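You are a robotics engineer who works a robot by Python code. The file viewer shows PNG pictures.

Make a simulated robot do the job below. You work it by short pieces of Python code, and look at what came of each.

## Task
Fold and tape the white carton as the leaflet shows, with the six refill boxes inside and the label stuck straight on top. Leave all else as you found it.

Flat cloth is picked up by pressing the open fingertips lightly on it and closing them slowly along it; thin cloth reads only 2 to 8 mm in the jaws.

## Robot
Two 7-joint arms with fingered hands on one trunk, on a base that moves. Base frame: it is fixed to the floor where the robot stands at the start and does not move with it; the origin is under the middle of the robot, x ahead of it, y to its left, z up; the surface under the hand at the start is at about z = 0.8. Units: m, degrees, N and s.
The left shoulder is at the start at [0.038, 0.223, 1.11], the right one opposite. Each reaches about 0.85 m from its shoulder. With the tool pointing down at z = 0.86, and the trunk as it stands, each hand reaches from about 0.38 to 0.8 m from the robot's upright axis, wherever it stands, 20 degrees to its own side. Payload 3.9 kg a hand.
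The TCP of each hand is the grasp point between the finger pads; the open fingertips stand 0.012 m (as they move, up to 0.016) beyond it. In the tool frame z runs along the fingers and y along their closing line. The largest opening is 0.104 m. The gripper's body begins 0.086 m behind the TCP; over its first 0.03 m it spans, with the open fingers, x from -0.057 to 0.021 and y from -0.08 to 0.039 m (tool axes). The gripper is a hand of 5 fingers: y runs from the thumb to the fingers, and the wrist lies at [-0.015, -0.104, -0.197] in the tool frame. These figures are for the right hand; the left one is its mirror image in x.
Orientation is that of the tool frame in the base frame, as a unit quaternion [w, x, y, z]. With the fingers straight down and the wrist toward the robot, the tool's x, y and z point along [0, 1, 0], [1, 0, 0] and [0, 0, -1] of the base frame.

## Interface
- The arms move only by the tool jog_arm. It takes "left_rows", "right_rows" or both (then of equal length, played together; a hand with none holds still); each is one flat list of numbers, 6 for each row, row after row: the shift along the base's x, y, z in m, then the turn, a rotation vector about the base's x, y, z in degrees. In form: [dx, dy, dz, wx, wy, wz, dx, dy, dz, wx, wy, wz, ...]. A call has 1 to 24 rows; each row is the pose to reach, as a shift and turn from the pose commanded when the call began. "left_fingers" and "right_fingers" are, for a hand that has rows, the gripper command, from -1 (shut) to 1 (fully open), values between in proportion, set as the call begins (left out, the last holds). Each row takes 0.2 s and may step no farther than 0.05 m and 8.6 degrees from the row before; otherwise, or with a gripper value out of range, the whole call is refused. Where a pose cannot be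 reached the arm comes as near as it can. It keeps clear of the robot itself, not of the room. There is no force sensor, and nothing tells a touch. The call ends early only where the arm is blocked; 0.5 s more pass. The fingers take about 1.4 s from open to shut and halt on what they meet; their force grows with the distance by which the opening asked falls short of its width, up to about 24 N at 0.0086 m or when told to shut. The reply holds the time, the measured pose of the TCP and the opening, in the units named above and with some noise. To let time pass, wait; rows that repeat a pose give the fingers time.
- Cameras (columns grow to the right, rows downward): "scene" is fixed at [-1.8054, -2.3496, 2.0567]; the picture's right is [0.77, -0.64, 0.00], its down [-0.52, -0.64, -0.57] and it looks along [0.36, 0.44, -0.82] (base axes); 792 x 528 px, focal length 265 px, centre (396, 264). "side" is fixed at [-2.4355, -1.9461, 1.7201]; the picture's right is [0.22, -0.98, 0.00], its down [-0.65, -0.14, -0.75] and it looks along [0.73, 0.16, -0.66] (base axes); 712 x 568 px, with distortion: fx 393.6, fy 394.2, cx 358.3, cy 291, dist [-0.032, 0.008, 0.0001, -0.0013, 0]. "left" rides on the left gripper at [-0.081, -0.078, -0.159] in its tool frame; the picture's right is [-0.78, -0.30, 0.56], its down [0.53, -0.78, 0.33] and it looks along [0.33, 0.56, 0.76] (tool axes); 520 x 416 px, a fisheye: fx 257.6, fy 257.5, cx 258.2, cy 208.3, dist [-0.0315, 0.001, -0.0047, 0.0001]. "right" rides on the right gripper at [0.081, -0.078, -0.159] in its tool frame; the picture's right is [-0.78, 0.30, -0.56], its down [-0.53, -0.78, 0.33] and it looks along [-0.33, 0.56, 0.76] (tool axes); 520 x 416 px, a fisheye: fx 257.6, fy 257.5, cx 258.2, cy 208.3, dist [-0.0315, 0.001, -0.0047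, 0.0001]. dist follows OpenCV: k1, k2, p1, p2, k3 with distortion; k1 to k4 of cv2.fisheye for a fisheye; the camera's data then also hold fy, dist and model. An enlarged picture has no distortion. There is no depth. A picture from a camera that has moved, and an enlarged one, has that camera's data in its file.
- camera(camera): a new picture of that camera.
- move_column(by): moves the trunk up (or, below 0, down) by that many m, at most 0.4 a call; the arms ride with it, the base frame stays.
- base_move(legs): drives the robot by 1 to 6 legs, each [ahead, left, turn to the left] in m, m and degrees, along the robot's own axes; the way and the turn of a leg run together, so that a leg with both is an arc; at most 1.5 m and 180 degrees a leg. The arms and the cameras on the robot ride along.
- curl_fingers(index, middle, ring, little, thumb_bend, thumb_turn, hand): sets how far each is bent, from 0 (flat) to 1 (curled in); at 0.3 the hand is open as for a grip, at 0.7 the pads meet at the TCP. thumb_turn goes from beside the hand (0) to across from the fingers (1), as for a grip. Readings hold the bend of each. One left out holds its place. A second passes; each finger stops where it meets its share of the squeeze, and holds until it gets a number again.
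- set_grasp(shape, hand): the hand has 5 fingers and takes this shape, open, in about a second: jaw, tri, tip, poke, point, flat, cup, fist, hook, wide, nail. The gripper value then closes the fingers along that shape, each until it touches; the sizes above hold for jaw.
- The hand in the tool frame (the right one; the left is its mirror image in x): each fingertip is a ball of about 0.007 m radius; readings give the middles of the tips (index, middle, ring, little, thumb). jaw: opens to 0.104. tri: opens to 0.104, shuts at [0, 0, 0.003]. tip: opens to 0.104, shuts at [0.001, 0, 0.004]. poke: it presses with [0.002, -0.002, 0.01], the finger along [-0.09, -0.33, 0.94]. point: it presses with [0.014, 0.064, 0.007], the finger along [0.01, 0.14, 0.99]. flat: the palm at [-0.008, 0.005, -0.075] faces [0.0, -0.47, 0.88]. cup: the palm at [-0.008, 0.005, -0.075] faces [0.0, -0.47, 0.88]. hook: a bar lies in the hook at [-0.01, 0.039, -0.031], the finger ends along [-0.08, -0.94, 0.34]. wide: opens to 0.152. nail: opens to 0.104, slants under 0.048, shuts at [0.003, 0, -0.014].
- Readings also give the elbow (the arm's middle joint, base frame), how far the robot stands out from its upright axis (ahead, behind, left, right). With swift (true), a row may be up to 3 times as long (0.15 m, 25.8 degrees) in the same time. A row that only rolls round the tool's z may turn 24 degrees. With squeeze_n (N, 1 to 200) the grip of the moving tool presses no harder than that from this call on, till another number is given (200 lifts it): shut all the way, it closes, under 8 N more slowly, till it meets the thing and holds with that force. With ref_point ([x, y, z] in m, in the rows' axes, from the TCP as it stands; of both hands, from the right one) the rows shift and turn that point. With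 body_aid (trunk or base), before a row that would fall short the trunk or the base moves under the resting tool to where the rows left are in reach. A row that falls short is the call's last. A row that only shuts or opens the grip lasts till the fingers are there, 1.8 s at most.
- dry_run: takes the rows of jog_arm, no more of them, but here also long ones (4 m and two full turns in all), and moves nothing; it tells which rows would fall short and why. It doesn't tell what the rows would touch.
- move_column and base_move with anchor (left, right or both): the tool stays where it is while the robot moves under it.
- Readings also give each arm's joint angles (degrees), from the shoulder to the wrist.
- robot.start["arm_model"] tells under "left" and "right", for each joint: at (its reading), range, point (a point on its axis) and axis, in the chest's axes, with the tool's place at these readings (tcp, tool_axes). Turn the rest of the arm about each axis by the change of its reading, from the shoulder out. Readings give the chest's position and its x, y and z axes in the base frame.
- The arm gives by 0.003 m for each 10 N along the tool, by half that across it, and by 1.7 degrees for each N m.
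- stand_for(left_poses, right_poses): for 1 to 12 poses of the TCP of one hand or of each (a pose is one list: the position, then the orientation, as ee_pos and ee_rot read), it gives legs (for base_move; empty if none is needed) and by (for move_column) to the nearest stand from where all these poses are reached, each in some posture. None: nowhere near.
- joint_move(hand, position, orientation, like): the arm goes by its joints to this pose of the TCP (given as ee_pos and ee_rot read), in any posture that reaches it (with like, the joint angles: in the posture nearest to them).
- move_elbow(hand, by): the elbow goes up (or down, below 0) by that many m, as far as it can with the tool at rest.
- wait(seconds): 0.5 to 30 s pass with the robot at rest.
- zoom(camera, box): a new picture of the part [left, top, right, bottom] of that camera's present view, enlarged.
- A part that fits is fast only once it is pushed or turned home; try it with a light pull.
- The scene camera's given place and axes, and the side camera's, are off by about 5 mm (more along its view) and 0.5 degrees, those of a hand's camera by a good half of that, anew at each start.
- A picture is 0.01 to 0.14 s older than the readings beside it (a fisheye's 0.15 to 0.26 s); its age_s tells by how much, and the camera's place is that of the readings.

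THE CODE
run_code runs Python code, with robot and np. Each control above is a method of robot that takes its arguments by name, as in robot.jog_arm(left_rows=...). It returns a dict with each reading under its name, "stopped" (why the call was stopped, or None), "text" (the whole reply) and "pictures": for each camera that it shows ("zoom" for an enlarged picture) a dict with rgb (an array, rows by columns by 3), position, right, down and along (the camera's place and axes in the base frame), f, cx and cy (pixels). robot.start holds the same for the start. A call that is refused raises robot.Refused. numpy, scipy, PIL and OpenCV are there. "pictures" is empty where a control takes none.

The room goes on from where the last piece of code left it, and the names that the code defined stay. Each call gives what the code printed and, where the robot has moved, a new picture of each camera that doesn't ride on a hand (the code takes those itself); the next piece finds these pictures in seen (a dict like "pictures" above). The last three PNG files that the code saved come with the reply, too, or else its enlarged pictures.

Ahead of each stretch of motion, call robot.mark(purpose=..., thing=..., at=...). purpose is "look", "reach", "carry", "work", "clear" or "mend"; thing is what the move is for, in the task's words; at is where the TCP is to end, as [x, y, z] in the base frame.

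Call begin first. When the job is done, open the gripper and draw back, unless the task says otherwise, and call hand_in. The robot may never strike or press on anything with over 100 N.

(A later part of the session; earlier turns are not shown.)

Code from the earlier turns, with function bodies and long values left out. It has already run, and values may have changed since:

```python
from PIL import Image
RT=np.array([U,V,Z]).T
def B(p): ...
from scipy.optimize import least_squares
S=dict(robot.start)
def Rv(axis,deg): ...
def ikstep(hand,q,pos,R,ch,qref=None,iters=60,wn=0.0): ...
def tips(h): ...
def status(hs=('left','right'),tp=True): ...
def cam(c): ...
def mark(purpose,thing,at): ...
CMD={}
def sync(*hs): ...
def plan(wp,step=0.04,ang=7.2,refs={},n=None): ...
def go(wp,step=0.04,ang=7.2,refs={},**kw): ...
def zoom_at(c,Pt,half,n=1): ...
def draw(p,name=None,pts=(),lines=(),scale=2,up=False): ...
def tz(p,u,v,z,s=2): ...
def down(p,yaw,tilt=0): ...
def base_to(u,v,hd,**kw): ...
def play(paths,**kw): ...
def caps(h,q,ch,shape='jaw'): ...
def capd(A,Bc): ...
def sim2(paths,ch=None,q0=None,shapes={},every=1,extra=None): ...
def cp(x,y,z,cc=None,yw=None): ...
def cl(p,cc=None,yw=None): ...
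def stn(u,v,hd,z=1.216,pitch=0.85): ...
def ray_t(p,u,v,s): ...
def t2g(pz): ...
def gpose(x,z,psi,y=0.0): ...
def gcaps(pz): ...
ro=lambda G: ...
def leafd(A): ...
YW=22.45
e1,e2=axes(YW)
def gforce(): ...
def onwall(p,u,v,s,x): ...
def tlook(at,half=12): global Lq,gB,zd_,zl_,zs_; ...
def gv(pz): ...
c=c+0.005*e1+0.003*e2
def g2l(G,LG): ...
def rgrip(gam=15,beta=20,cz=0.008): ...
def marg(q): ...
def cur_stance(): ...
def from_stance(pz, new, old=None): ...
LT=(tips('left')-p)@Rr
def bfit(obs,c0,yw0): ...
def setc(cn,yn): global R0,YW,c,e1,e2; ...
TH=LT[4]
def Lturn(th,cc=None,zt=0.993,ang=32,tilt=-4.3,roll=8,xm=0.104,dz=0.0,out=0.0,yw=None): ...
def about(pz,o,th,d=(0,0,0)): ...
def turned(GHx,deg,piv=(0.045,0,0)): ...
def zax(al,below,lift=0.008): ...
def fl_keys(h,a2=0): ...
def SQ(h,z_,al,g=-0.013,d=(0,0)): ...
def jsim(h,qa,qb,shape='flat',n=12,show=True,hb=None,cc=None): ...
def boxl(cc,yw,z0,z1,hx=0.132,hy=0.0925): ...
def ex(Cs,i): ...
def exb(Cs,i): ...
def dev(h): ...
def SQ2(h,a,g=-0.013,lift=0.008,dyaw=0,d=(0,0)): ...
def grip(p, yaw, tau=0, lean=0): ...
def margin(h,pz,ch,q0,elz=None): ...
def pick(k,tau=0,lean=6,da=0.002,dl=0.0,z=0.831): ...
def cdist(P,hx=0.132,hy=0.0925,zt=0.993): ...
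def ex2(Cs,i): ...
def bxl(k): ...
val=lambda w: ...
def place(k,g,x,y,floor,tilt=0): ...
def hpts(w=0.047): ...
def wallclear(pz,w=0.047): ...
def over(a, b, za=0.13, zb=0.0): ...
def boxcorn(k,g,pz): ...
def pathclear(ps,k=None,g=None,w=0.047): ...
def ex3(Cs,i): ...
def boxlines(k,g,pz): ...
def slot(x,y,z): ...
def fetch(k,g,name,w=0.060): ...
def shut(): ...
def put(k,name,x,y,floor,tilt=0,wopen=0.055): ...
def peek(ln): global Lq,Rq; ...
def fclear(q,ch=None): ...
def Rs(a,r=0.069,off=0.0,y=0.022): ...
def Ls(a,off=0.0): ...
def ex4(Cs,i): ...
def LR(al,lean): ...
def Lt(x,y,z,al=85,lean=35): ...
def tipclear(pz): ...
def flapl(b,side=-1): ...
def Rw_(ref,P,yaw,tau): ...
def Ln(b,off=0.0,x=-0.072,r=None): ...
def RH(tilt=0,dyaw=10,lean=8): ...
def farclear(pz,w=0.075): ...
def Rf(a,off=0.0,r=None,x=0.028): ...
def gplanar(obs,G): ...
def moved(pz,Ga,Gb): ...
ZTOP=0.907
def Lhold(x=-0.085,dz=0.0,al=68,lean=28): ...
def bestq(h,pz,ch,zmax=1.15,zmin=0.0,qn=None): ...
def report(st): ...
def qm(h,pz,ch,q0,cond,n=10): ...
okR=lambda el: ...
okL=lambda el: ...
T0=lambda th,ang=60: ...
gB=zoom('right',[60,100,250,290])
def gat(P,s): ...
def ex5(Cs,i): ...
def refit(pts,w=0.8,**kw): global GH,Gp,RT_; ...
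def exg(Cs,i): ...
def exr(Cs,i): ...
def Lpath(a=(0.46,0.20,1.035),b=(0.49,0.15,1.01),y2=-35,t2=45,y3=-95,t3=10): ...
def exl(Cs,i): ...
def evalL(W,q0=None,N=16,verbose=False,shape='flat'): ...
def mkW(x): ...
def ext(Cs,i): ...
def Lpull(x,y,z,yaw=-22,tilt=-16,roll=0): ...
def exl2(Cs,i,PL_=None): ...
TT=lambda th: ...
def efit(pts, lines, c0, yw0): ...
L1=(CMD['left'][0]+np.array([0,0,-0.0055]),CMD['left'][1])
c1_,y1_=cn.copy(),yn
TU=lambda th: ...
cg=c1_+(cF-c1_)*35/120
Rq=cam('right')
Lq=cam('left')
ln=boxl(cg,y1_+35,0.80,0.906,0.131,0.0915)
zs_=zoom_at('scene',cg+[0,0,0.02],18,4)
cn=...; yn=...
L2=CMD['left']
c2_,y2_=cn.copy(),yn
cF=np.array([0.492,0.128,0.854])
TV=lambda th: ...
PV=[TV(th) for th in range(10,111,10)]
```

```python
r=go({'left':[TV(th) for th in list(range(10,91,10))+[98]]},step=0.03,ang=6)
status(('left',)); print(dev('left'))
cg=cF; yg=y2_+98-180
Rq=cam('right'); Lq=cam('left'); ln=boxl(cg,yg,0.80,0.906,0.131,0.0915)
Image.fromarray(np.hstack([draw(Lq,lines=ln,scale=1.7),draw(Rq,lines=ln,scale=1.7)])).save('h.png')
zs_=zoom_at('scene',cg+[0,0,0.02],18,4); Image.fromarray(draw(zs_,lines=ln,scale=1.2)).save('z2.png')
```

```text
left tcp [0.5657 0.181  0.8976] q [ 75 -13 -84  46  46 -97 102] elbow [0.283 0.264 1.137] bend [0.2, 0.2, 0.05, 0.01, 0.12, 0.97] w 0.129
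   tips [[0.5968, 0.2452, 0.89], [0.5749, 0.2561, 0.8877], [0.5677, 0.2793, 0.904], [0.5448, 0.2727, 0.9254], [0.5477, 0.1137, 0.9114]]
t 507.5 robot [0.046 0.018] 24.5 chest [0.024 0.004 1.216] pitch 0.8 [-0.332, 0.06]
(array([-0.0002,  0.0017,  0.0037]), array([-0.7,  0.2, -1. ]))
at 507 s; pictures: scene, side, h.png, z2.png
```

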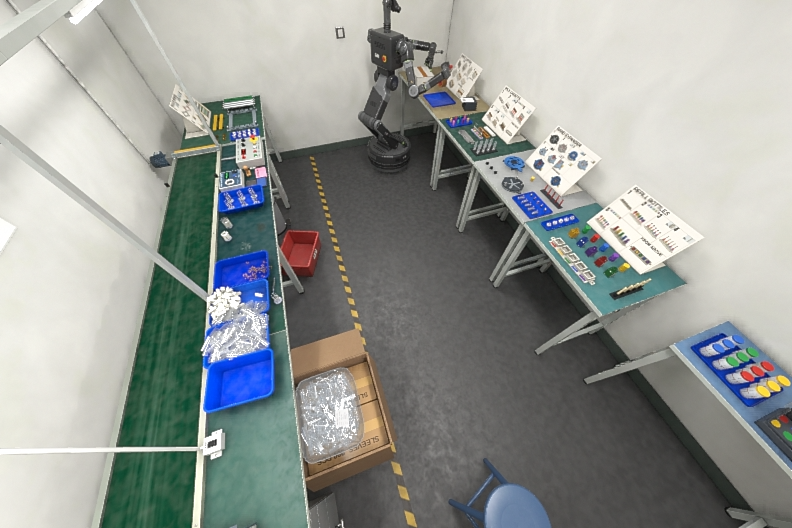

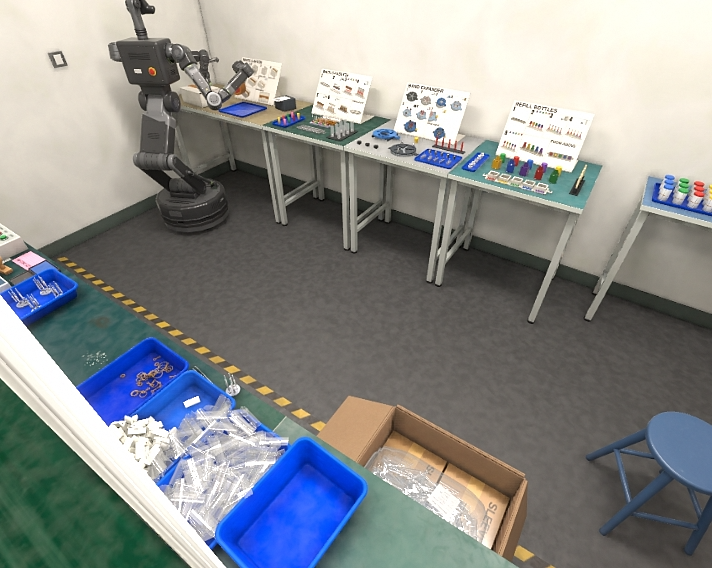

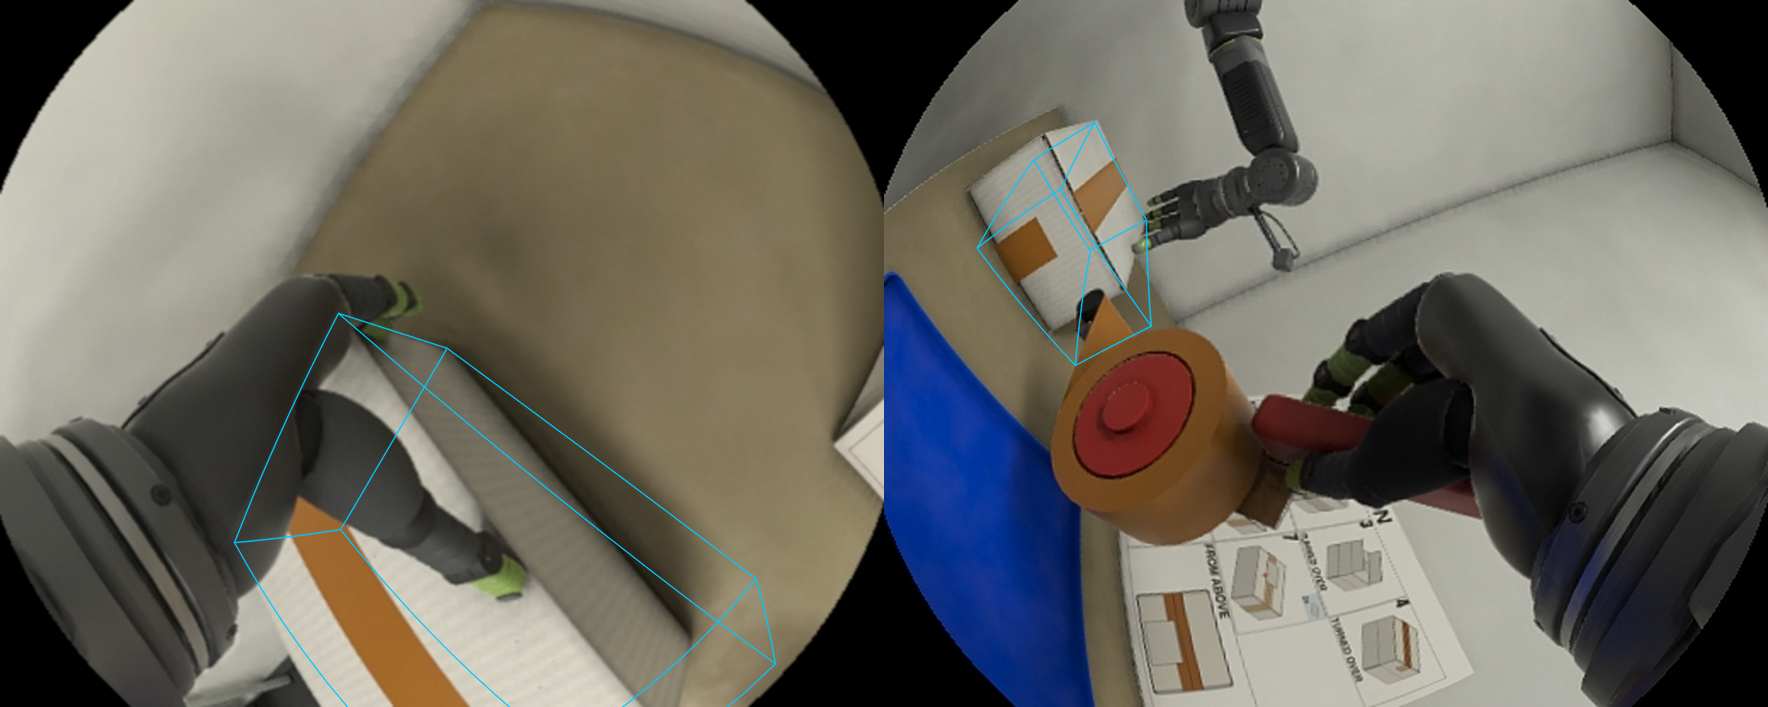

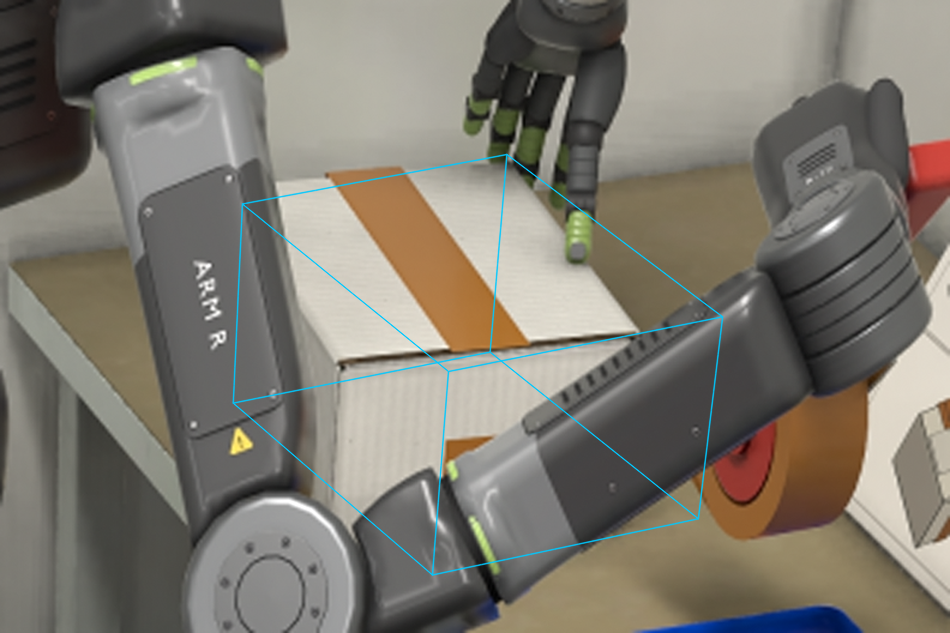

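```python
cn,yn=efit([(Lq,692,636,1.7,(0.131,0.092,0.80)),(Rq,160,136,1.7,(0.131,-0.091,0.905)),(Rq,85,190,1.7,(0.131,-0.092,0.80)),(Rq,213,121,1.7,(-0.131,-0.091,0.905)),(Rq,240,288,1.7,(0.131,0.091,0.905)),(Rq,171,333,1.7,(0.131,0.092,0.80)),(zs_,340,362,1.2,(0.131,-0.091,0.905)),(zs_,638,333,1.2,(0.131,0.091,0.905))],
  [(Lq,468,706,1.7,1,0.024,0.906),(Lq,392,706,1.7,1,-0.024,0.906),(Lq,287,535,1.7,1,-0.024,0.906),(Lq,635,700,1.7,1,0.0915,0.905),(Lq,420,440,1.7,1,0.0915,0.905)],cg,-7)
setc(cn,yn); print(cl(tips('left')).round(3))
Rq=cam('right'); Lq=cam('left'); ln=boxl(c,YW,0.80,0.906,0.131,0.0915)
Image.fromarray(np.hstack([draw(Lq,lines=ln,scale=1.7),draw(Rq,lines=ln,scale=1.7)])).save('h.png')
keys=[(0.19,0.875,-48),(0.17,0.858,-50),(0.1375,0.858,-50),(0.140,0.877,-46),(0.139,0.897,-42),(0.1365,0.9125,-31),(0.125,0.917,-17),(0.108,0.915,-9),(0.085,0.9125,-9),(0.085,0.9125,-30),(0.085,0.915,-54)]
PR=plan({'right':[gpose(*k) for k in keys]},step=0.03)['right']
def exr(Cs,i):
    g=gcaps(PR[i]); return 'x %.3f '%cl(ro(t2g(PR[i])))[0]+'gun-L %.3f %s-%s'%capd(Cs['left'],g)+' leaf %.3f'%leafd({**g,**Cs['right']})
q2=sim2({'right':PR},extra=exr)
```

```text
res [1.2 1.9 3.8 3.  2.8 5.9 2.1 2.4] [-0.1  1.5 -0.2  0.3 -3.4] c [0.4665 0.1483] yaw -5.31
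[[-0.109  0.121  0.89 ]
 [-0.117  0.098  0.888]
 [-0.14   0.089  0.904]
 [-0.131  0.067  0.925]
 [ 0.027  0.084  0.911]]
0 r [-18  30  60 111 115 -81 -88] e0.000 el[ 0.15 -0.38  0.95]  | 0.293 fore-fing x 0.253 gun-L 0.228 wrist-roller leaf 0.169
1 r [-21  24  61 118 114 -80 -87] e0.000 el[ 0.12 -0.36  0.94]  | 0.285 fore-fing x 0.241 gun-L 0.222 wrist-roller leaf 0.186
2 r [-24  18  62 124 112 -78 -87] e0.000 el[ 0.09 -0.34  0.93]  | 0.277 fore-fing x 0.226 gun-L 0.214 thumb-roller leaf 0.200
3 r [-26  11  61 128 110 -77 -89] e0.000 el[ 0.06 -0.31  0.93]  | 0.268 fore-fing x 0.208 gun-L 0.202 thumb-roller leaf 0.207
4 r [-26   6  58 129 107 -75 -93] e0.000 el[ 0.04 -0.28  0.92]  | 0.257 fore-fing x 0.188 gun-L 0.186 thumb-roller leaf 0.203
5 r [-25   2  54 128 105 -75 -96] e0.000 el[ 0.04 -0.26  0.92]  | 0.247 fore-fing x 0.166 gun-L 0.170 thumb-roller leaf 0.195
6 r [-25   0  50 130 100 -72 -95] e0.000 el[ 0.04 -0.25  0.91]  | 0.221 fore-fing x 0.137 gun-L 0.144 thumb-roller leaf 0.193
7 r [-24   4  50 137  96 -71 -86] e0.000 el[ 0.05 -0.27  0.91]  | 0.204 fore-fing x 0.140 gun-L 0.142 thumb-roller leaf 0.203
8 r [-23   9  50 142  91 -71 -76] e0.000 el[ 0.07 -0.29  0.92]  | 0.188 fore-fing x 0.139 gun-L 0.139 thumb-roller leaf 0.214
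9 r [-20  17  47 144  83 -72 -63] e0.033 el[ 0.11 -0.32  0.92]  | 0.177 fore-fing x 0.138 gun-L 0.138 thumb-roller leaf 0.225
10 r [-13  27  41 144  73 -76 -48] e0.069 el[ 0.17 -0.35  0.93]  | 0.160 fore-fing x 0.136 gun-L 0.136 thumb-roller leaf 0.229
11 r [ -2  39  28 144  64 -83 -33] e0.082 el[ 0.24 -0.37  0.96]  | 0.128 fore-fing x 0.131 gun-L 0.131 thumb-roller leaf 0.230
12 r [ 17  47   7 144  57 -90 -20] e0.072 el[ 0.32 -0.37  1.01]  | 0.085 fore-fing x 0.123 gun-L 0.119 fore-roll leaf 0.229
13 r [  37   45  -13  144   53 -100  -13] e0.046 el[ 0.39 -0.33  1.04]  | 0.047 fore-fing x 0.114 gun-L 0.101 fore-roll leaf 0.228
14 r [  43   40  -23  144   47 -102  -11] e0.029 el[ 0.4  -0.29  1.04]  | 0.023 fore-fing x 0.085 gun-L 0.080 fore-roll leaf 0.227
15 r [ 25  48  -9 144  48 -87 -14] e0.065 el[ 0.35 -0.36  1.02]  | 0.048 fore-fing x 0.085 gun-L 0.092 thumb-roller leaf 0.225
16 r [  2  50   9 144  50 -72 -19] e0.088 el[ 0.28 -0.4   1.01]  | 0.088 fore-fing x 0.085 gun-L 0.093 thumb-roller leaf 0.226
17 r [-18  43  25 144  56 -58 -31] e0.089 el[ 0.19 -0.42  0.99]  | 0.124 fore-fing x 0.085 gun-L 0.093 thumb-roller leaf 0.227
18 r [-30  36  31 144  66 -46 -45] e0.066 el[ 0.13 -0.42  0.98]  | 0.142 fore-fing x 0.084 gun-L 0.092 thumb-roller leaf 0.223
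19 r [-38  32  33 144  84 -35 -64] e0.020 el[ 0.08 -0.42  0.99]  | 0.148 fore-fing x 0.084 gun-L 0.092 thumb-roller leaf 0.216
20 r [-41  26  33 141 103 -34 -86] e0.000 el[ 0.05 -0.4   0.99]  | 0.160 fore-fing x 0.085 gun-L 0.093 thumb-roller leaf 0.210
21 r [-40  22  33 138 109 -37 -93] e0.000 el[ 0.04 -0.38  0.98]  | 0.169 fore-fing x 0.085 gun-L 0.093 thumb-roller leaf 0.207
at 507 s; pictures: h.png
```

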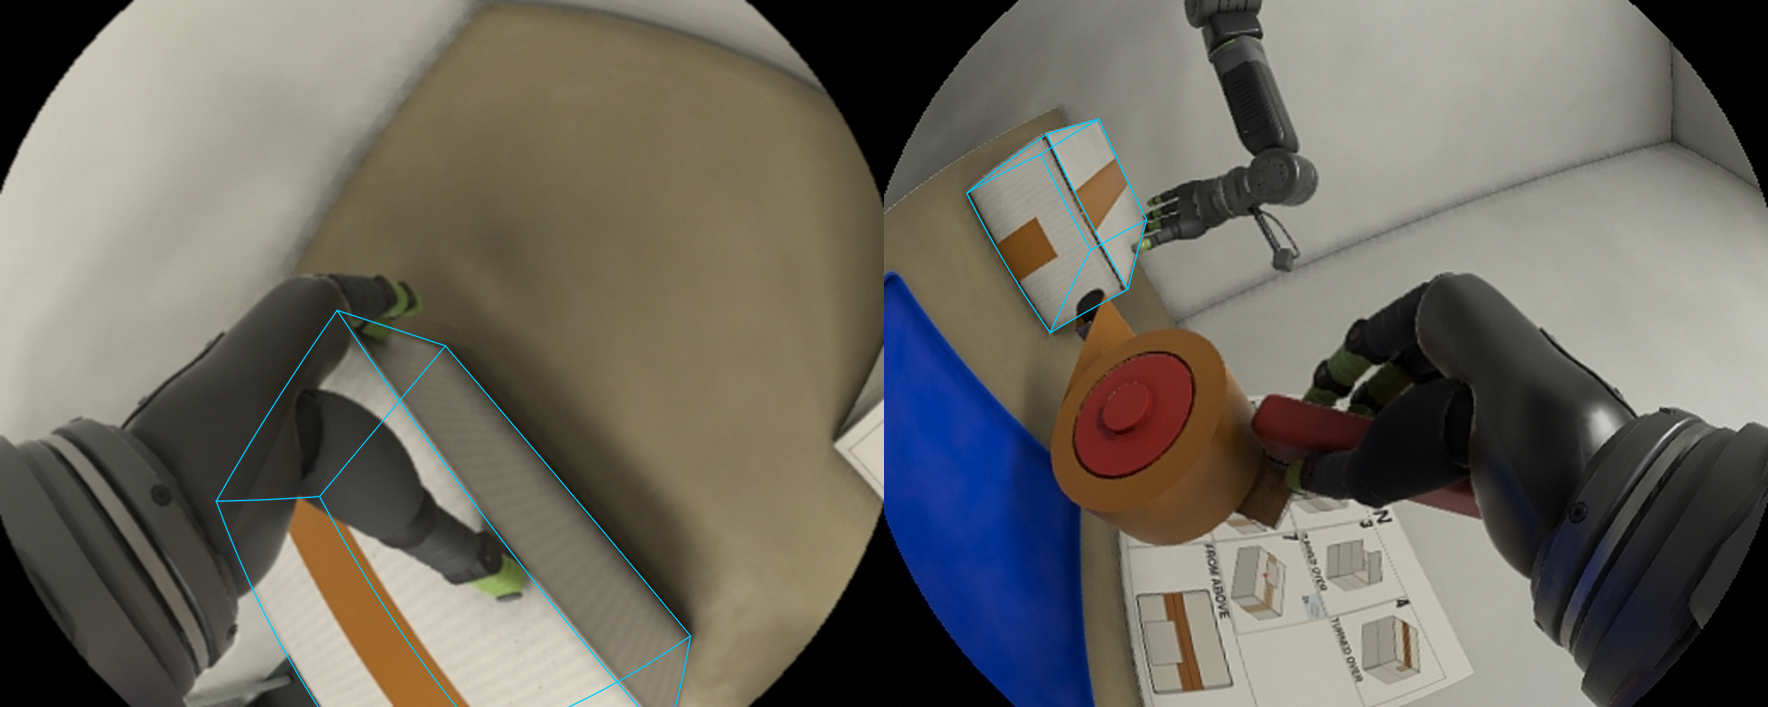

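```python
def Lbrace(yaw=75,dz=-0.009,out=0.0,ym=0.012,tilt=-8):
    Rr=down([0,0,0],YW+yaw,tilt)[1]@Rv([0,1,0],5); t=np.array([Rr@LT[0],Rr@LT[1]]); k=np.argmax(t@e1)
    p=cp(-(0.132+0.0072+out),0,0)-e1*(t[k]@e1)+e2*(ym-t[1]@e2); p[2]=ZTOP+0.007+dz-(Rr@TH)[2]
    return p,Rr
pb=Lbrace(); print(cl(np.array([pb[0]+pb[1]@t for t in LT])).round(3))
PRk=plan({'right':[gpose(*k) for k in keys]},step=0.03)['right'][5:]
def tryst(u,v,hd):
    ch=stn(u,v,hd,1.218,0.8); q=np.array(S['right_joint angles'],float); qs=[]; em=0
    ql,el=ikstep('left',np.array(S['left_joint angles'],float),B(pb[0]),RT@pb[1],ch); Cl=caps('left',ql,ch); dm=9
    for pz in PRk:
        q,e=ikstep('right',q,B(pz[0]),RT@pz[1],ch); qs.append(q); em=max(em,e); dm=min(dm,capd(Cl,{**caps('right',q,ch),**gcaps(pz)})[0])
    qs=np.array(qs); print((u,v,hd),'R e%.3f q4max %d q2 %d..%d q6 %d..%d jump %d'%(em,qs[:,3].max(),qs[:,1].min(),qs[:,1].max(),qs[:,5].min(),qs[:,5].max(),np.abs(np.diff(qs,axis=0)).max()),'L e%.3f'%el,ql.round().astype(int),'maxv %.3f'%max(max(a_[1],b_[1])+r_ for a_,b_,r_ in Cl.values()),'d %.3f'%dm)
for st in [(0.046,0.018,24.5),(-0.02,0.018,24.5),(-0.04,0.018,24.5),(0.0,0.03,15),(-0.02,0.03,15),(-0.03,0.05,15),(0.02,0.03,5),(0.0,0.03,5),(0.046,0.018,0),(0.046,0.018,-8)]: tryst(*st)
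```

```text
[[-0.139  0.027  0.885]
 [-0.153  0.012  0.883]
 [-0.168 -0.002  0.898]
 [-0.155 -0.023  0.913]
 [-0.012 -0.012  0.905]]
(0.046, 0.018, 24.5) R e0.089 q4max 144 q2 0..52 q6 -100..-31 jump 24 L e0.000 [  71    6  -85   81   46 -107  113] maxv 0.439 d 0.048
(-0.02, 0.018, 24.5) R e0.000 q4max 141 q2 9..51 q6 -91..-36 jump 17 L e0.000 [ 74  -4 -85  58  46 -99 103] maxv 0.389 d 0.042
(-0.04, 0.018, 24.5) R e0.000 q4max 138 q2 12..51 q6 -89..-37 jump 16 L e0.000 [ 75  -8 -84  49  46 -96 100] maxv 0.367 d 0.042
(0.0, 0.03, 15) R e0.000 q4max 139 q2 13..42 q6 -93..-39 jump 15 L e0.000 [  72   11  -83   76   47 -106  114] maxv 0.440 d 0.042
(-0.02, 0.03, 15) R e0.000 q4max 135 q2 15..42 q6 -91..-40 jump 14 L e0.000 [  73    8  -83   70   47 -104  111] maxv 0.426 d 0.042
(-0.03, 0.05, 15) R e0.000 q4max 132 q2 18..46 q6 -88..-42 jump 14 L e0.000 [  73    4  -83   65   47 -104  110] maxv 0.423 d 0.042
(0.02, 0.03, 5) R e0.000 q4max 135 q2 15..33 q6 -94..-44 jump 13 L e0.000 [  68   26  -80   92   49 -112  123] maxv 0.474 d 0.042
(0.0, 0.03, 5) R e0.000 q4max 131 q2 17..33 q6 -92..-45 jump 12 L e0.000 [  70   24  -80   87   49 -110  120] maxv 0.464 d 0.042
(0.046, 0.018, 0) R e0.000 q4max 137 q2 13..28 q6 -97..-45 jump 12 L e0.000 [  65   36  -78  104   51 -114  129] maxv 0.490 d 0.042
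(0.046, 0.018, -8) R e0.000 q4max 130 q2 7..23 q6 -95..-50 jump 10 L e0.000 [  63   47  -76  111   53 -115  134] maxv 0.501 d 0.042
at 507 s; pictures: none, as the robot has not moved
```

```python
up=(CMD['left'][0]+0.005*e2+np.array([0,0,0.047]),CMD['left'][1])
mark('reach',"white carton's left end, to brace it for the tape",pb[0])
r=go({'left':[up]},step=0.03); print(cl(tips('left')).round(3))
if tips('left')[:,2].min()>0.922:
    r=base_to(-0.04,0.018,24.5); print(r['stopped']); sync()
status()
peek(boxl(c,YW,0.80,0.906,0.131,0.0915))
```

```text
[[-0.109  0.126  0.933]
 [-0.117  0.109  0.93 ]
 [-0.14   0.094  0.948]
 [-0.13   0.072  0.969]
 [ 0.022  0.098  0.947]]
None
left tcp [0.4862 0.1788 0.9394] q [  81  -14  -85   46   52 -100  103] elbow [0.203 0.265 1.163] bend [0.2, 0.2, 0.05, 0.01, 0.16, 0.97] w 0.1218
   tips [[0.5163, 0.2436, 0.9327], [0.4992, 0.2543, 0.9301], [0.4865, 0.2771, 0.9469], [0.4637, 0.2698, 0.9682], [0.476, 0.1153, 0.9469]]
right tcp [ 0.4336 -0.271   1.0365] q [-17  32  59 108 116 -82 -88] elbow [ 0.077 -0.385  0.958] bend [0.71, 0.71, 0.73, 0.77, 0.7, 1.0] w 0.0185
   tips [[0.4286, -0.2618, 1.0363], [0.4434, -0.2707, 1.0456], [0.4522, -0.2806, 1.0539], [0.4532, -0.3, 1.0653], [0.4396, -0.2879, 1.0183]]
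t 510.3 robot [-0.037  0.017] 24.2 chest [-0.062  0.001  1.216] pitch 0.9 [-0.33, 0.062]
at 510 s; pictures: scene, side, h.png
```

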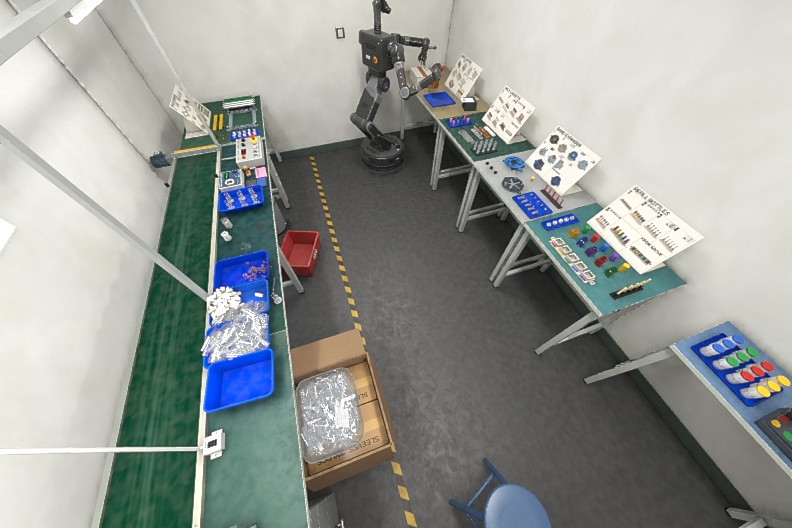

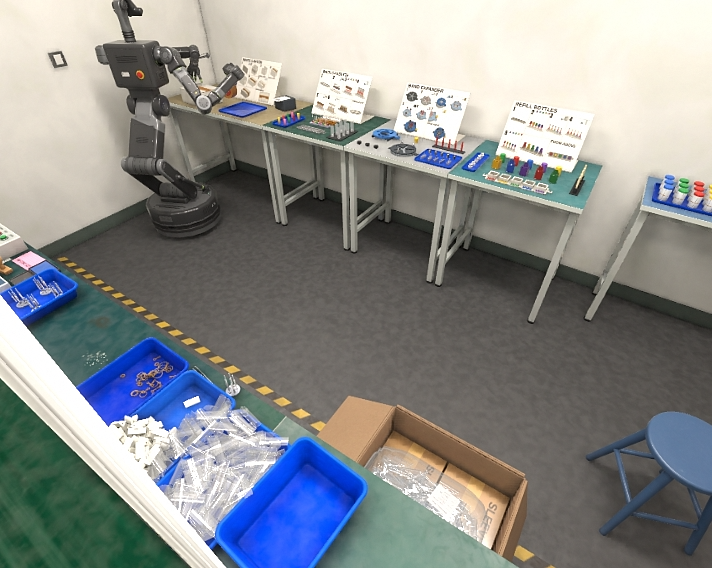

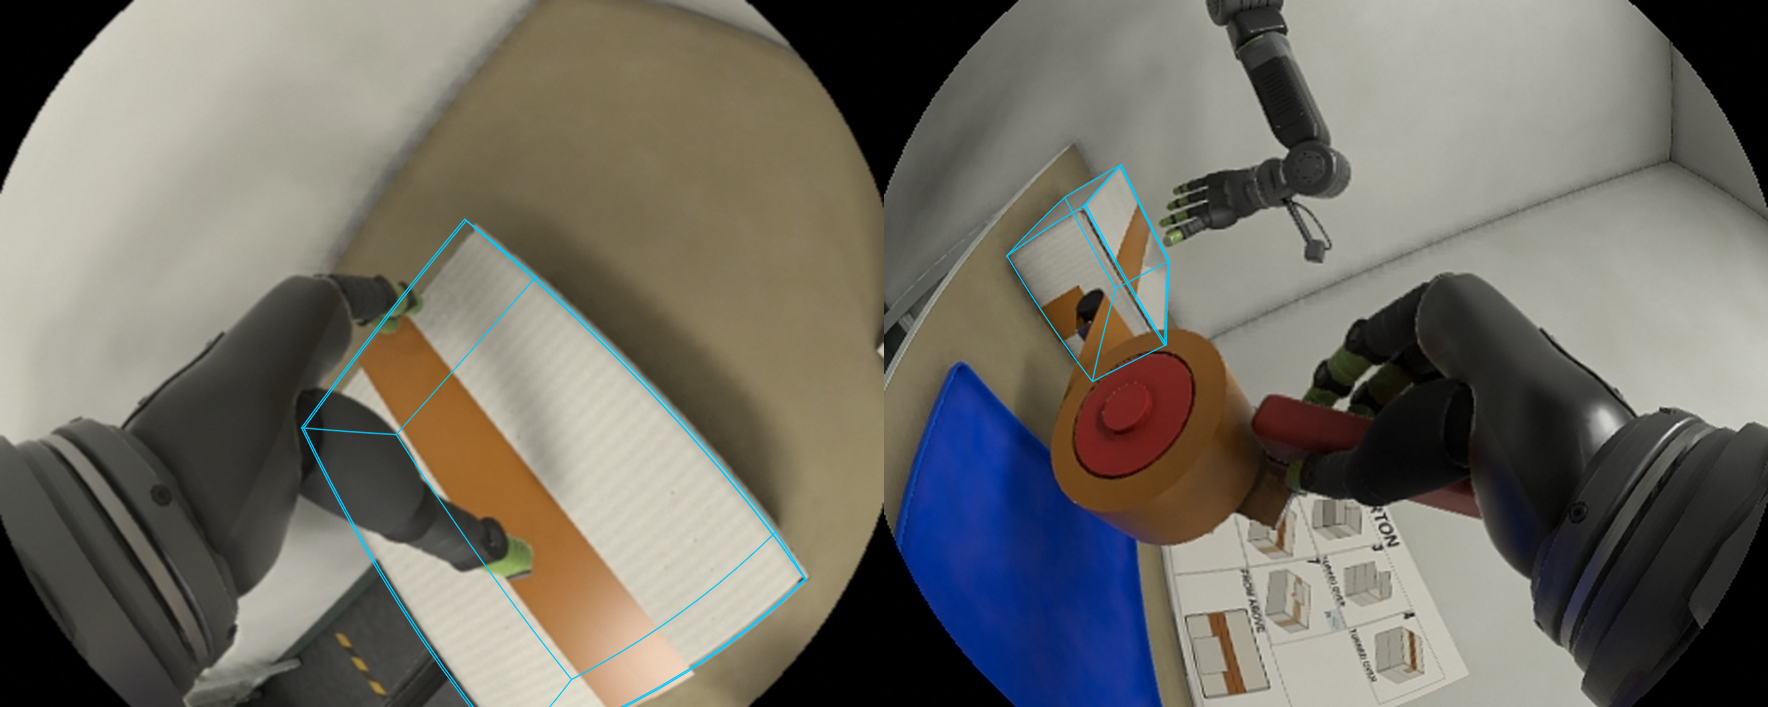

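```python
cn,yn=efit([(Lq,474,225,1.7,(-0.131,0.0915,0.905)),(Lq,804,580,1.7,(0.131,0.0915,0.905)),(Lq,694,673,1.7,(0.132,0.024,0.906)),(Lq,408,316,1.7,(-0.132,0.024,0.906)),(Rq,199,208,1.7,(0.131,-0.0915,0.905)),(Rq,124,256,1.7,(0.131,-0.092,0.80)),(Rq,237,166,1.7,(-0.131,-0.0915,0.905)),(Rq,280,345,1.7,(0.131,0.0915,0.905))],
  [(Lq,610,706,1.7,1,-0.024,0.906),(Lq,362,367,1.7,1,-0.024,0.906),(Lq,462,690,1.7,1,-0.0915,0.905)],c,YW)
setc(cn,yn)
pb=Lbrace(yaw=72,out=0.002); hb=Lbrace(yaw=72,dz=0.028,out=0.012); mb=Lbrace(yaw=72,dz=0.003,out=0.008)
pre=gpose(0.172,0.858,-50)
PP=plan({'left':[hb,mb,pb],'right':[gpose(0.21,0.89,-47,-0.008),pre]},step=0.02)
PR=PP['right']; PL=PP['left']
q2=sim2(PP,extra=lambda Cs,i:exr(Cs,i)+' tips %.3f'%cdist(np.array([PL[i][0]+PL[i][1]@t for t in LT]),zt=ZTOP))
print(cl(np.array([pb[0]+pb[1]@t for t in LT])).round(3))
```

```text
res [2.9 4.8 2.3 8.5 1.4 3.3 0.9 3.9] [4.6 2.4 0.3] c [0.4678 0.1435] yaw -5.35
0 l [  81  -13  -85   46   52 -100  102] e0.000 el[0.2  0.27 1.16] r [-18  31  59 110 114 -80 -88] e0.000 el[ 0.07 -0.38  0.95]  | 0.304 fore-fing x 0.258 gun-L 0.243 thumb-roller leaf 0.235 tips 0.022
1 l [ 81 -10 -85  49  52 -99 101] e0.000 el[0.2  0.28 1.16] r [-18  27  58 114 111 -77 -87] e0.000 el[ 0.06 -0.37  0.94]  | 0.306 fore-fing x 0.243 gun-L 0.242 thumb-roller leaf 0.231 tips 0.021
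2 l [ 81  -7 -86  52  51 -99 100] e0.000 el[0.2  0.3  1.16] r [-19  24  56 117 108 -74 -87] e0.000 el[ 0.05 -0.36  0.93]  | 0.309 fore-fing x 0.227 gun-L 0.243 thumb-roller leaf 0.226 tips 0.022
3 l [ 81  -4 -86  55  51 -98  99] e0.000 el[0.19 0.31 1.16] r [-19  21  54 119 105 -71 -87] e0.000 el[ 0.04 -0.34  0.93]  | 0.313 fore-fing x 0.213 gun-L 0.244 thumb-roller leaf 0.220 tips 0.024
4 l [ 80  -3 -86  56  51 -97  98] e0.000 el[0.19 0.32 1.16] r [-19  19  52 119 103 -70 -89] e0.000 el[ 0.03 -0.33  0.92]  | 0.309 fore-fing x 0.200 gun-L 0.238 thumb-roller leaf 0.214 tips 0.021
5 l [ 79  -4 -87  55  50 -96  99] e0.000 el[0.19 0.31 1.15] r [-18  17  50 118 103 -69 -91] e0.000 el[ 0.03 -0.32  0.92]  | 0.297 fore-fing x 0.187 gun-L 0.223 thumb-roller leaf 0.206 tips 0.015
6 l [ 77  -4 -88  54  50 -95  99] e0.000 el[0.19 0.31 1.14] r [-17  15  48 117 102 -69 -93] e0.000 el[ 0.03 -0.31  0.91]  | 0.285 fore-fing x 0.176 gun-L 0.207 thumb-roller leaf 0.198 tips 0.003
7 l [ 77  -5 -88  54  49 -94 100] e0.000 el[0.19 0.31 1.14] r [-16  15  47 116 102 -69 -94] e0.000 el[ 0.03 -0.31  0.91]  | 0.279 fore-fing x 0.172 gun-L 0.200 thumb-roller leaf 0.195 tips -0.002
[[-0.141  0.026  0.885]
 [-0.155  0.012  0.883]
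 [-0.172 -0.001  0.898]
 [-0.16  -0.023  0.913]
 [-0.016 -0.02   0.905]]
at 510 s; pictures: none, as the robot has not moved
```

```python
mark('reach',"white carton's bare end wall, with the tape gun",pre[0])
r=play(PP); status(); print(dev('left'),cl(tips('left')).round(4)); gforce()
tlook(cp(0.13,0,0.88),12)
```

```text
left tcp [0.4746 0.2272 0.8998] q [ 77  -4 -86  55  49 -95  99] elbow [0.187 0.314 1.14 ] bend [0.2, 0.2, 0.05, 0.01, 0.23, 0.92] w 0.1224
   tips [[0.5104, 0.289, 0.8919], [0.4943, 0.3011, 0.8892], [0.4837, 0.3252, 0.9056], [0.4604, 0.3204, 0.9269], [0.4576, 0.1645, 0.9088]]
right tcp [ 0.4405 -0.1894  0.96  ] q [-16  15  47 115 103 -69 -94] elbow [ 0.033 -0.299  0.914] bend [0.71, 0.71, 0.73, 0.77, 0.7, 1.0] w 0.0185
   tips [[0.437, -0.1796, 0.9606], [0.4502, -0.1914, 0.9691], [0.4573, -0.2032, 0.9765], [0.4552, -0.2233, 0.9862], [0.4442, -0.2054, 0.9404]]
t 512.6 robot [-0.036  0.017] 24.2 chest [-0.062  0.003  1.216] pitch 0.9 [-0.33, 0.062]
(array([-0.0003,  0.0033,  0.0059]), array([-1.1,  0.1,  0.2])) [[-0.1488  0.0288  0.8919]
 [-0.1593  0.0117  0.8892]
 [-0.1824 -0.0011  0.9056]
 [-0.1754 -0.0239  0.9269]
 [-0.0199 -0.0121  0.9088]]
dev carton mm [-0.6 -0.3 -0.9] rot [0.21 0.09 0.01] roller cmd [0.172 0.    0.858] meas [0.1712 0.     0.8573]
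at 513 s; pictures: scene, side, h.png, z2.png, z.png
```

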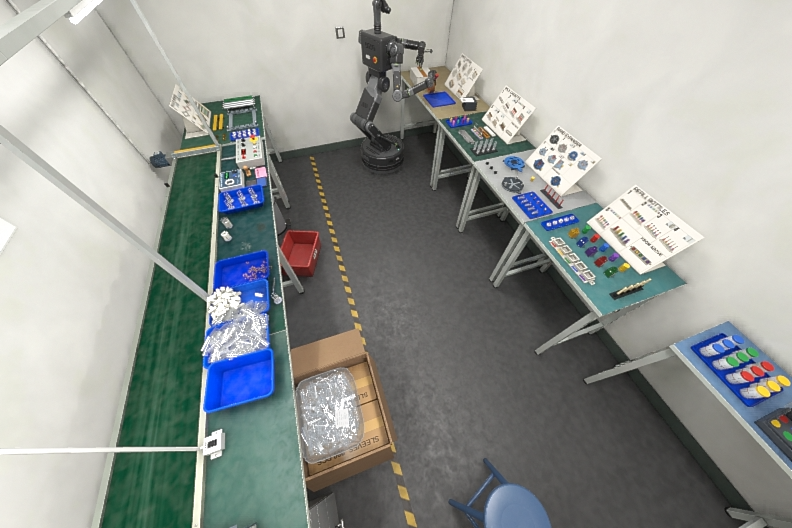

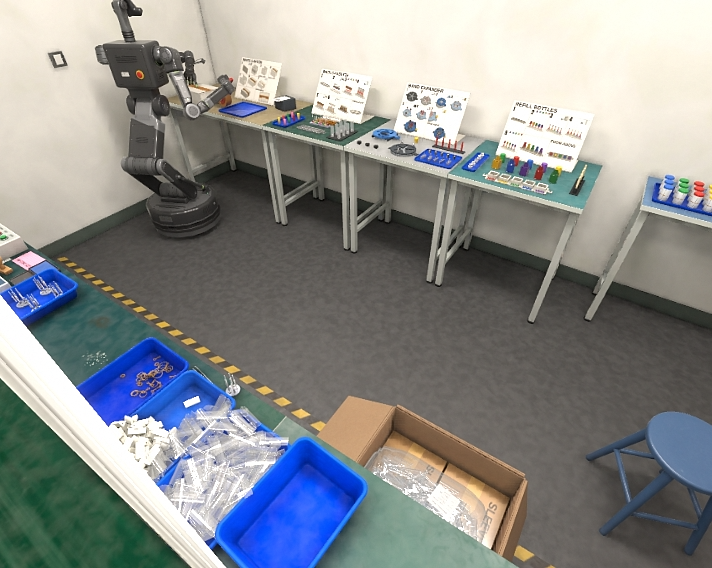

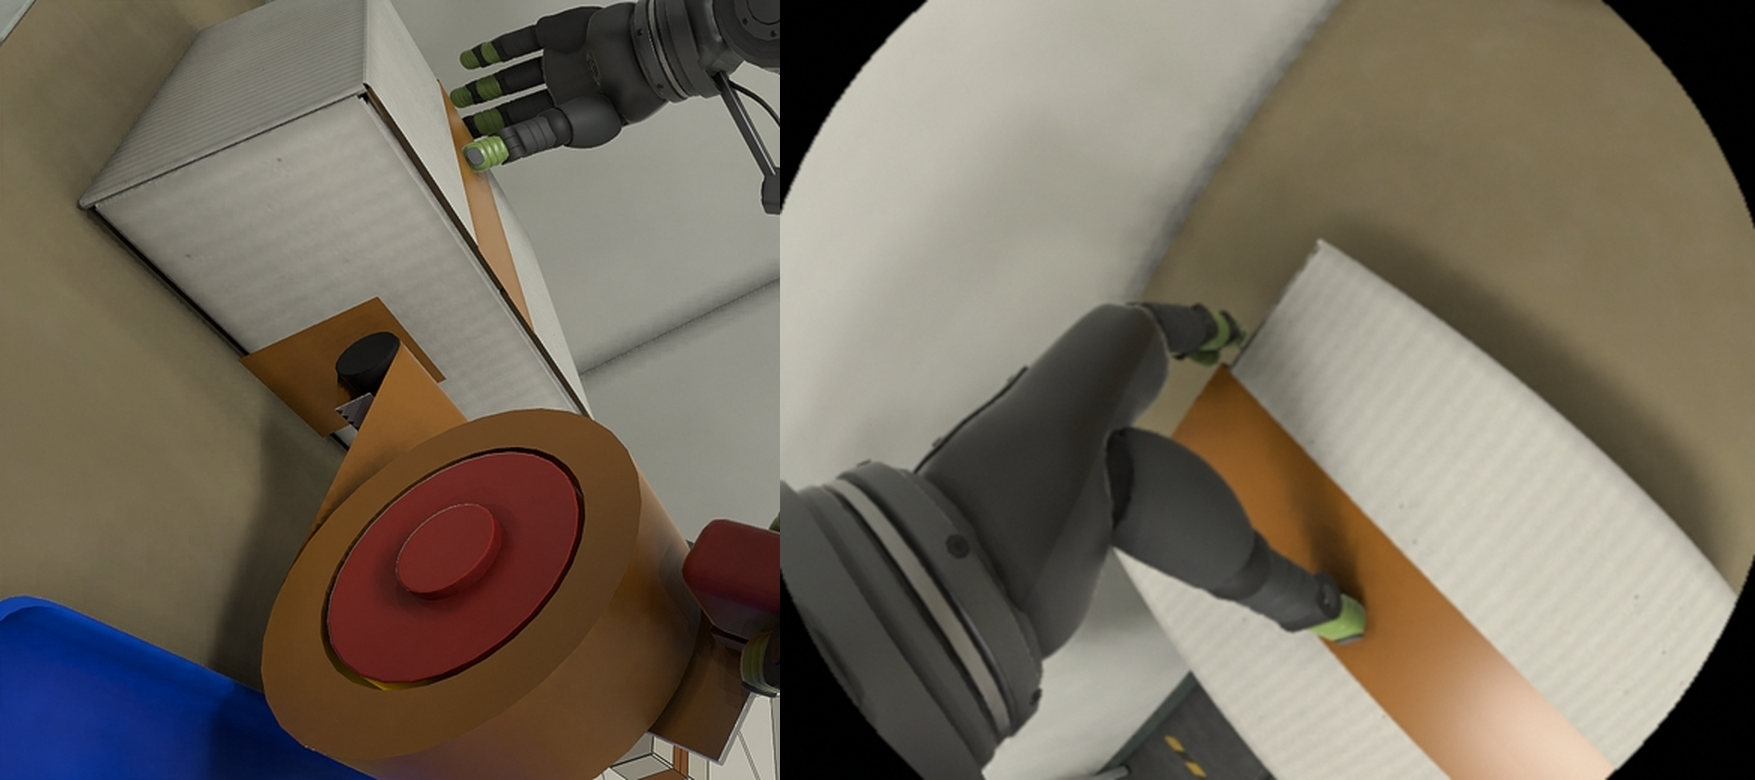

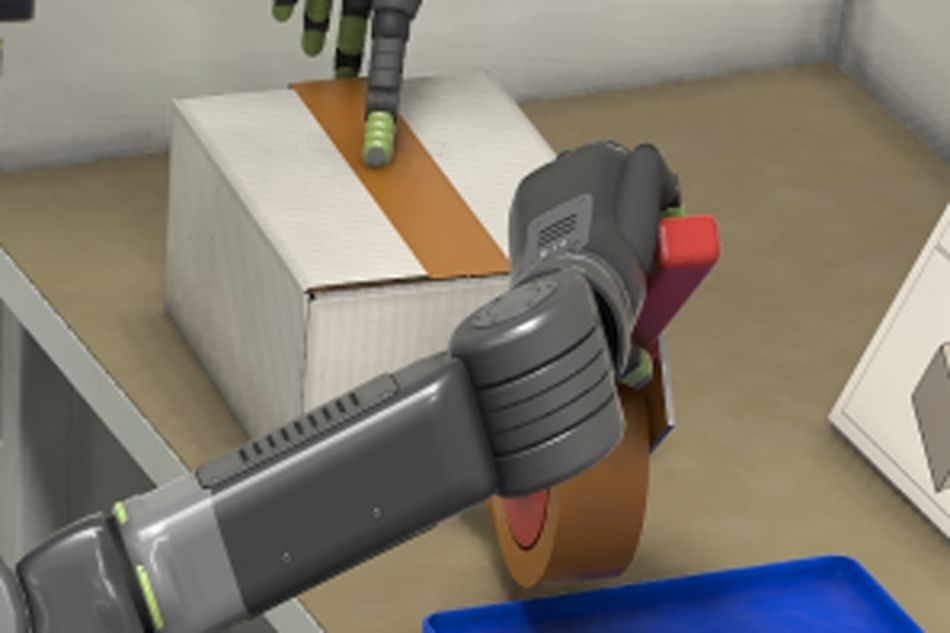

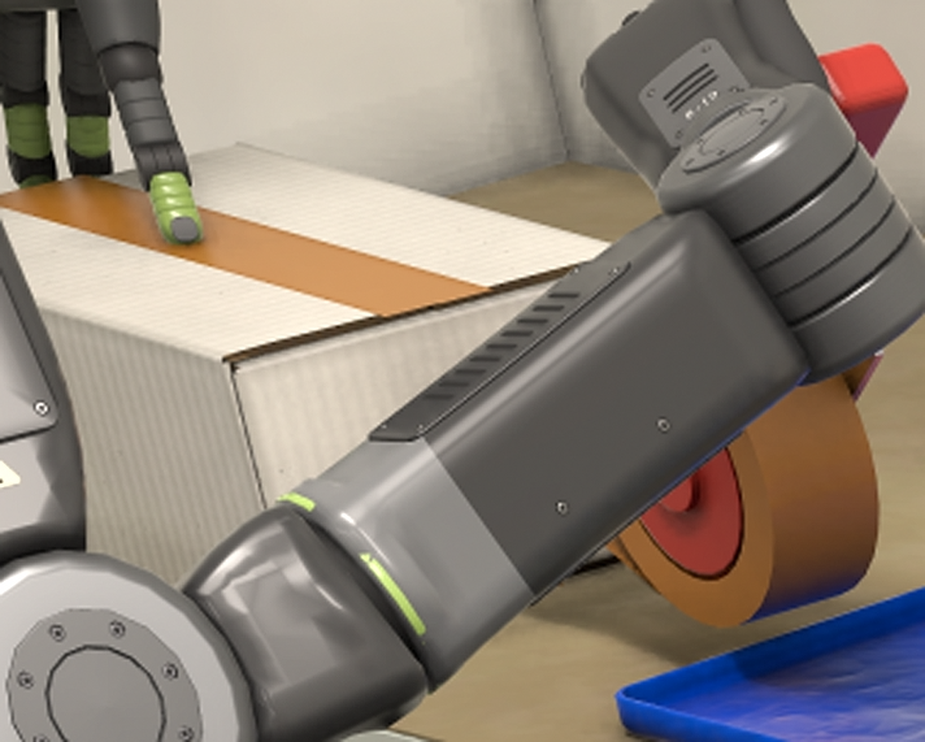

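```python
cn,yn=efit([(gB,366,90,1.5,(0.131,-0.0915,0.905)),(gB,82,204,1.5,(0.131,-0.092,0.801)),(gB,241,358,1.5,(0.132,-0.024,0.80)),(gB,326,436,1.5,(0.132,0.024,0.80)),(gB,477,246,1.5,(0.132,-0.024,0.906)),(gB,534,333,1.5,(0.132,0.024,0.906)),(gB,195,32,1.5,(-0.131,-0.092,0.801)),(Lq,1321-780,241,1.875,(-0.131,0.0915,0.905)),(Lq,1224-780,364,1.875,(-0.132,0.024,0.906))],[],c,YW)
setc(cn,yn)
refit({'rol':(367,357),'bt':(336,409),'hub':(448,549),'pc':(721,763)},w=1.0)
print(onwall(gB,378,297,1.5,0.132),onwall(gB,445,379,1.5,0.132))
Image.fromarray(draw(gB,lines=boxl(c,YW,0.80,0.906,0.131,0.0915),scale=1.5)).save('h.png')
```

```text
res [3.8 0.9 0.8 0.7 2.8 3.3 3.2 0.3 1.4] [] c [0.4645 0.142 ] yaw -5.22
res [0.3 0.6 1.3 0.9] [-0.  -0.   0.2  0.2 -0.3 -0.   0.5 -0.4 -0.2 -0.3 -0.2 -0.  -0.2 -0.4 -0.3 -0.3 -0.6]
turn in hand [ 0.1 -0.7  1.6] roller [0.1715 0.0037 0.8526] axes [[-0.749, -0.008, -0.663], [0.663, 0.0, -0.749], [0.006, -1.0, 0.005]]
psi -48.5
dev carton mm [-0.6 -0.3 -0.9] rot [0.21 0.08 0.01] roller cmd [0.1723 0.0036 0.8532] meas [0.1715 0.0037 0.8526]
[ 0.132  -0.0229  0.8583] [0.132  0.0242 0.8578]
at 513 s; pictures: h.png
```

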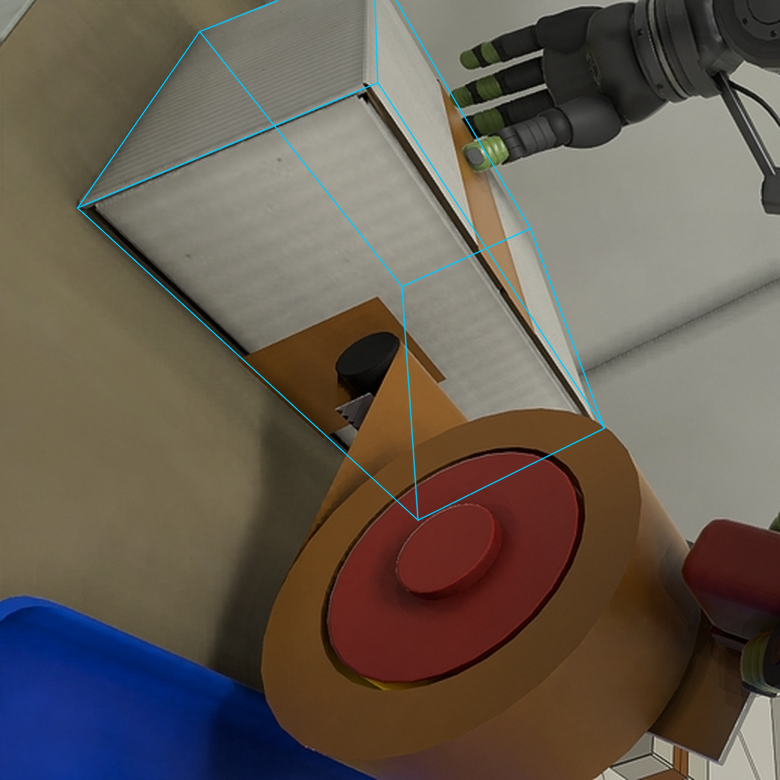

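```python
wp=[gpose(0.152,0.8575,-50,0.0005),gpose(0.1375,0.858,-50,0.0005)]
mark('work','tape the bare end of the top seam',wp[-1][0])
r=go({'right':wp},step=0.012); gforce(); print(dev('left'),cl(tips('left')).round(4))
tlook(cp(0.13,0,0.88),12)
```

```text
dev carton mm [-0.6 -0.4 -0.4] rot [ 0.18 -0.35 -0.38] roller cmd [0.1375 0.0005 0.858 ] meas [0.1375 0.0015 0.8566]
(array([-0.0004,  0.0028,  0.0059]), array([-1.1,  0.1,  0.2])) [[-0.1499  0.0323  0.8919]
 [-0.1605  0.0152  0.8892]
 [-0.1836  0.0025  0.9056]
 [-0.1766 -0.0203  0.9269]
 [-0.0211 -0.0089  0.9088]]
at 514 s; pictures: scene, side, h.png, z2.png, z.png
```

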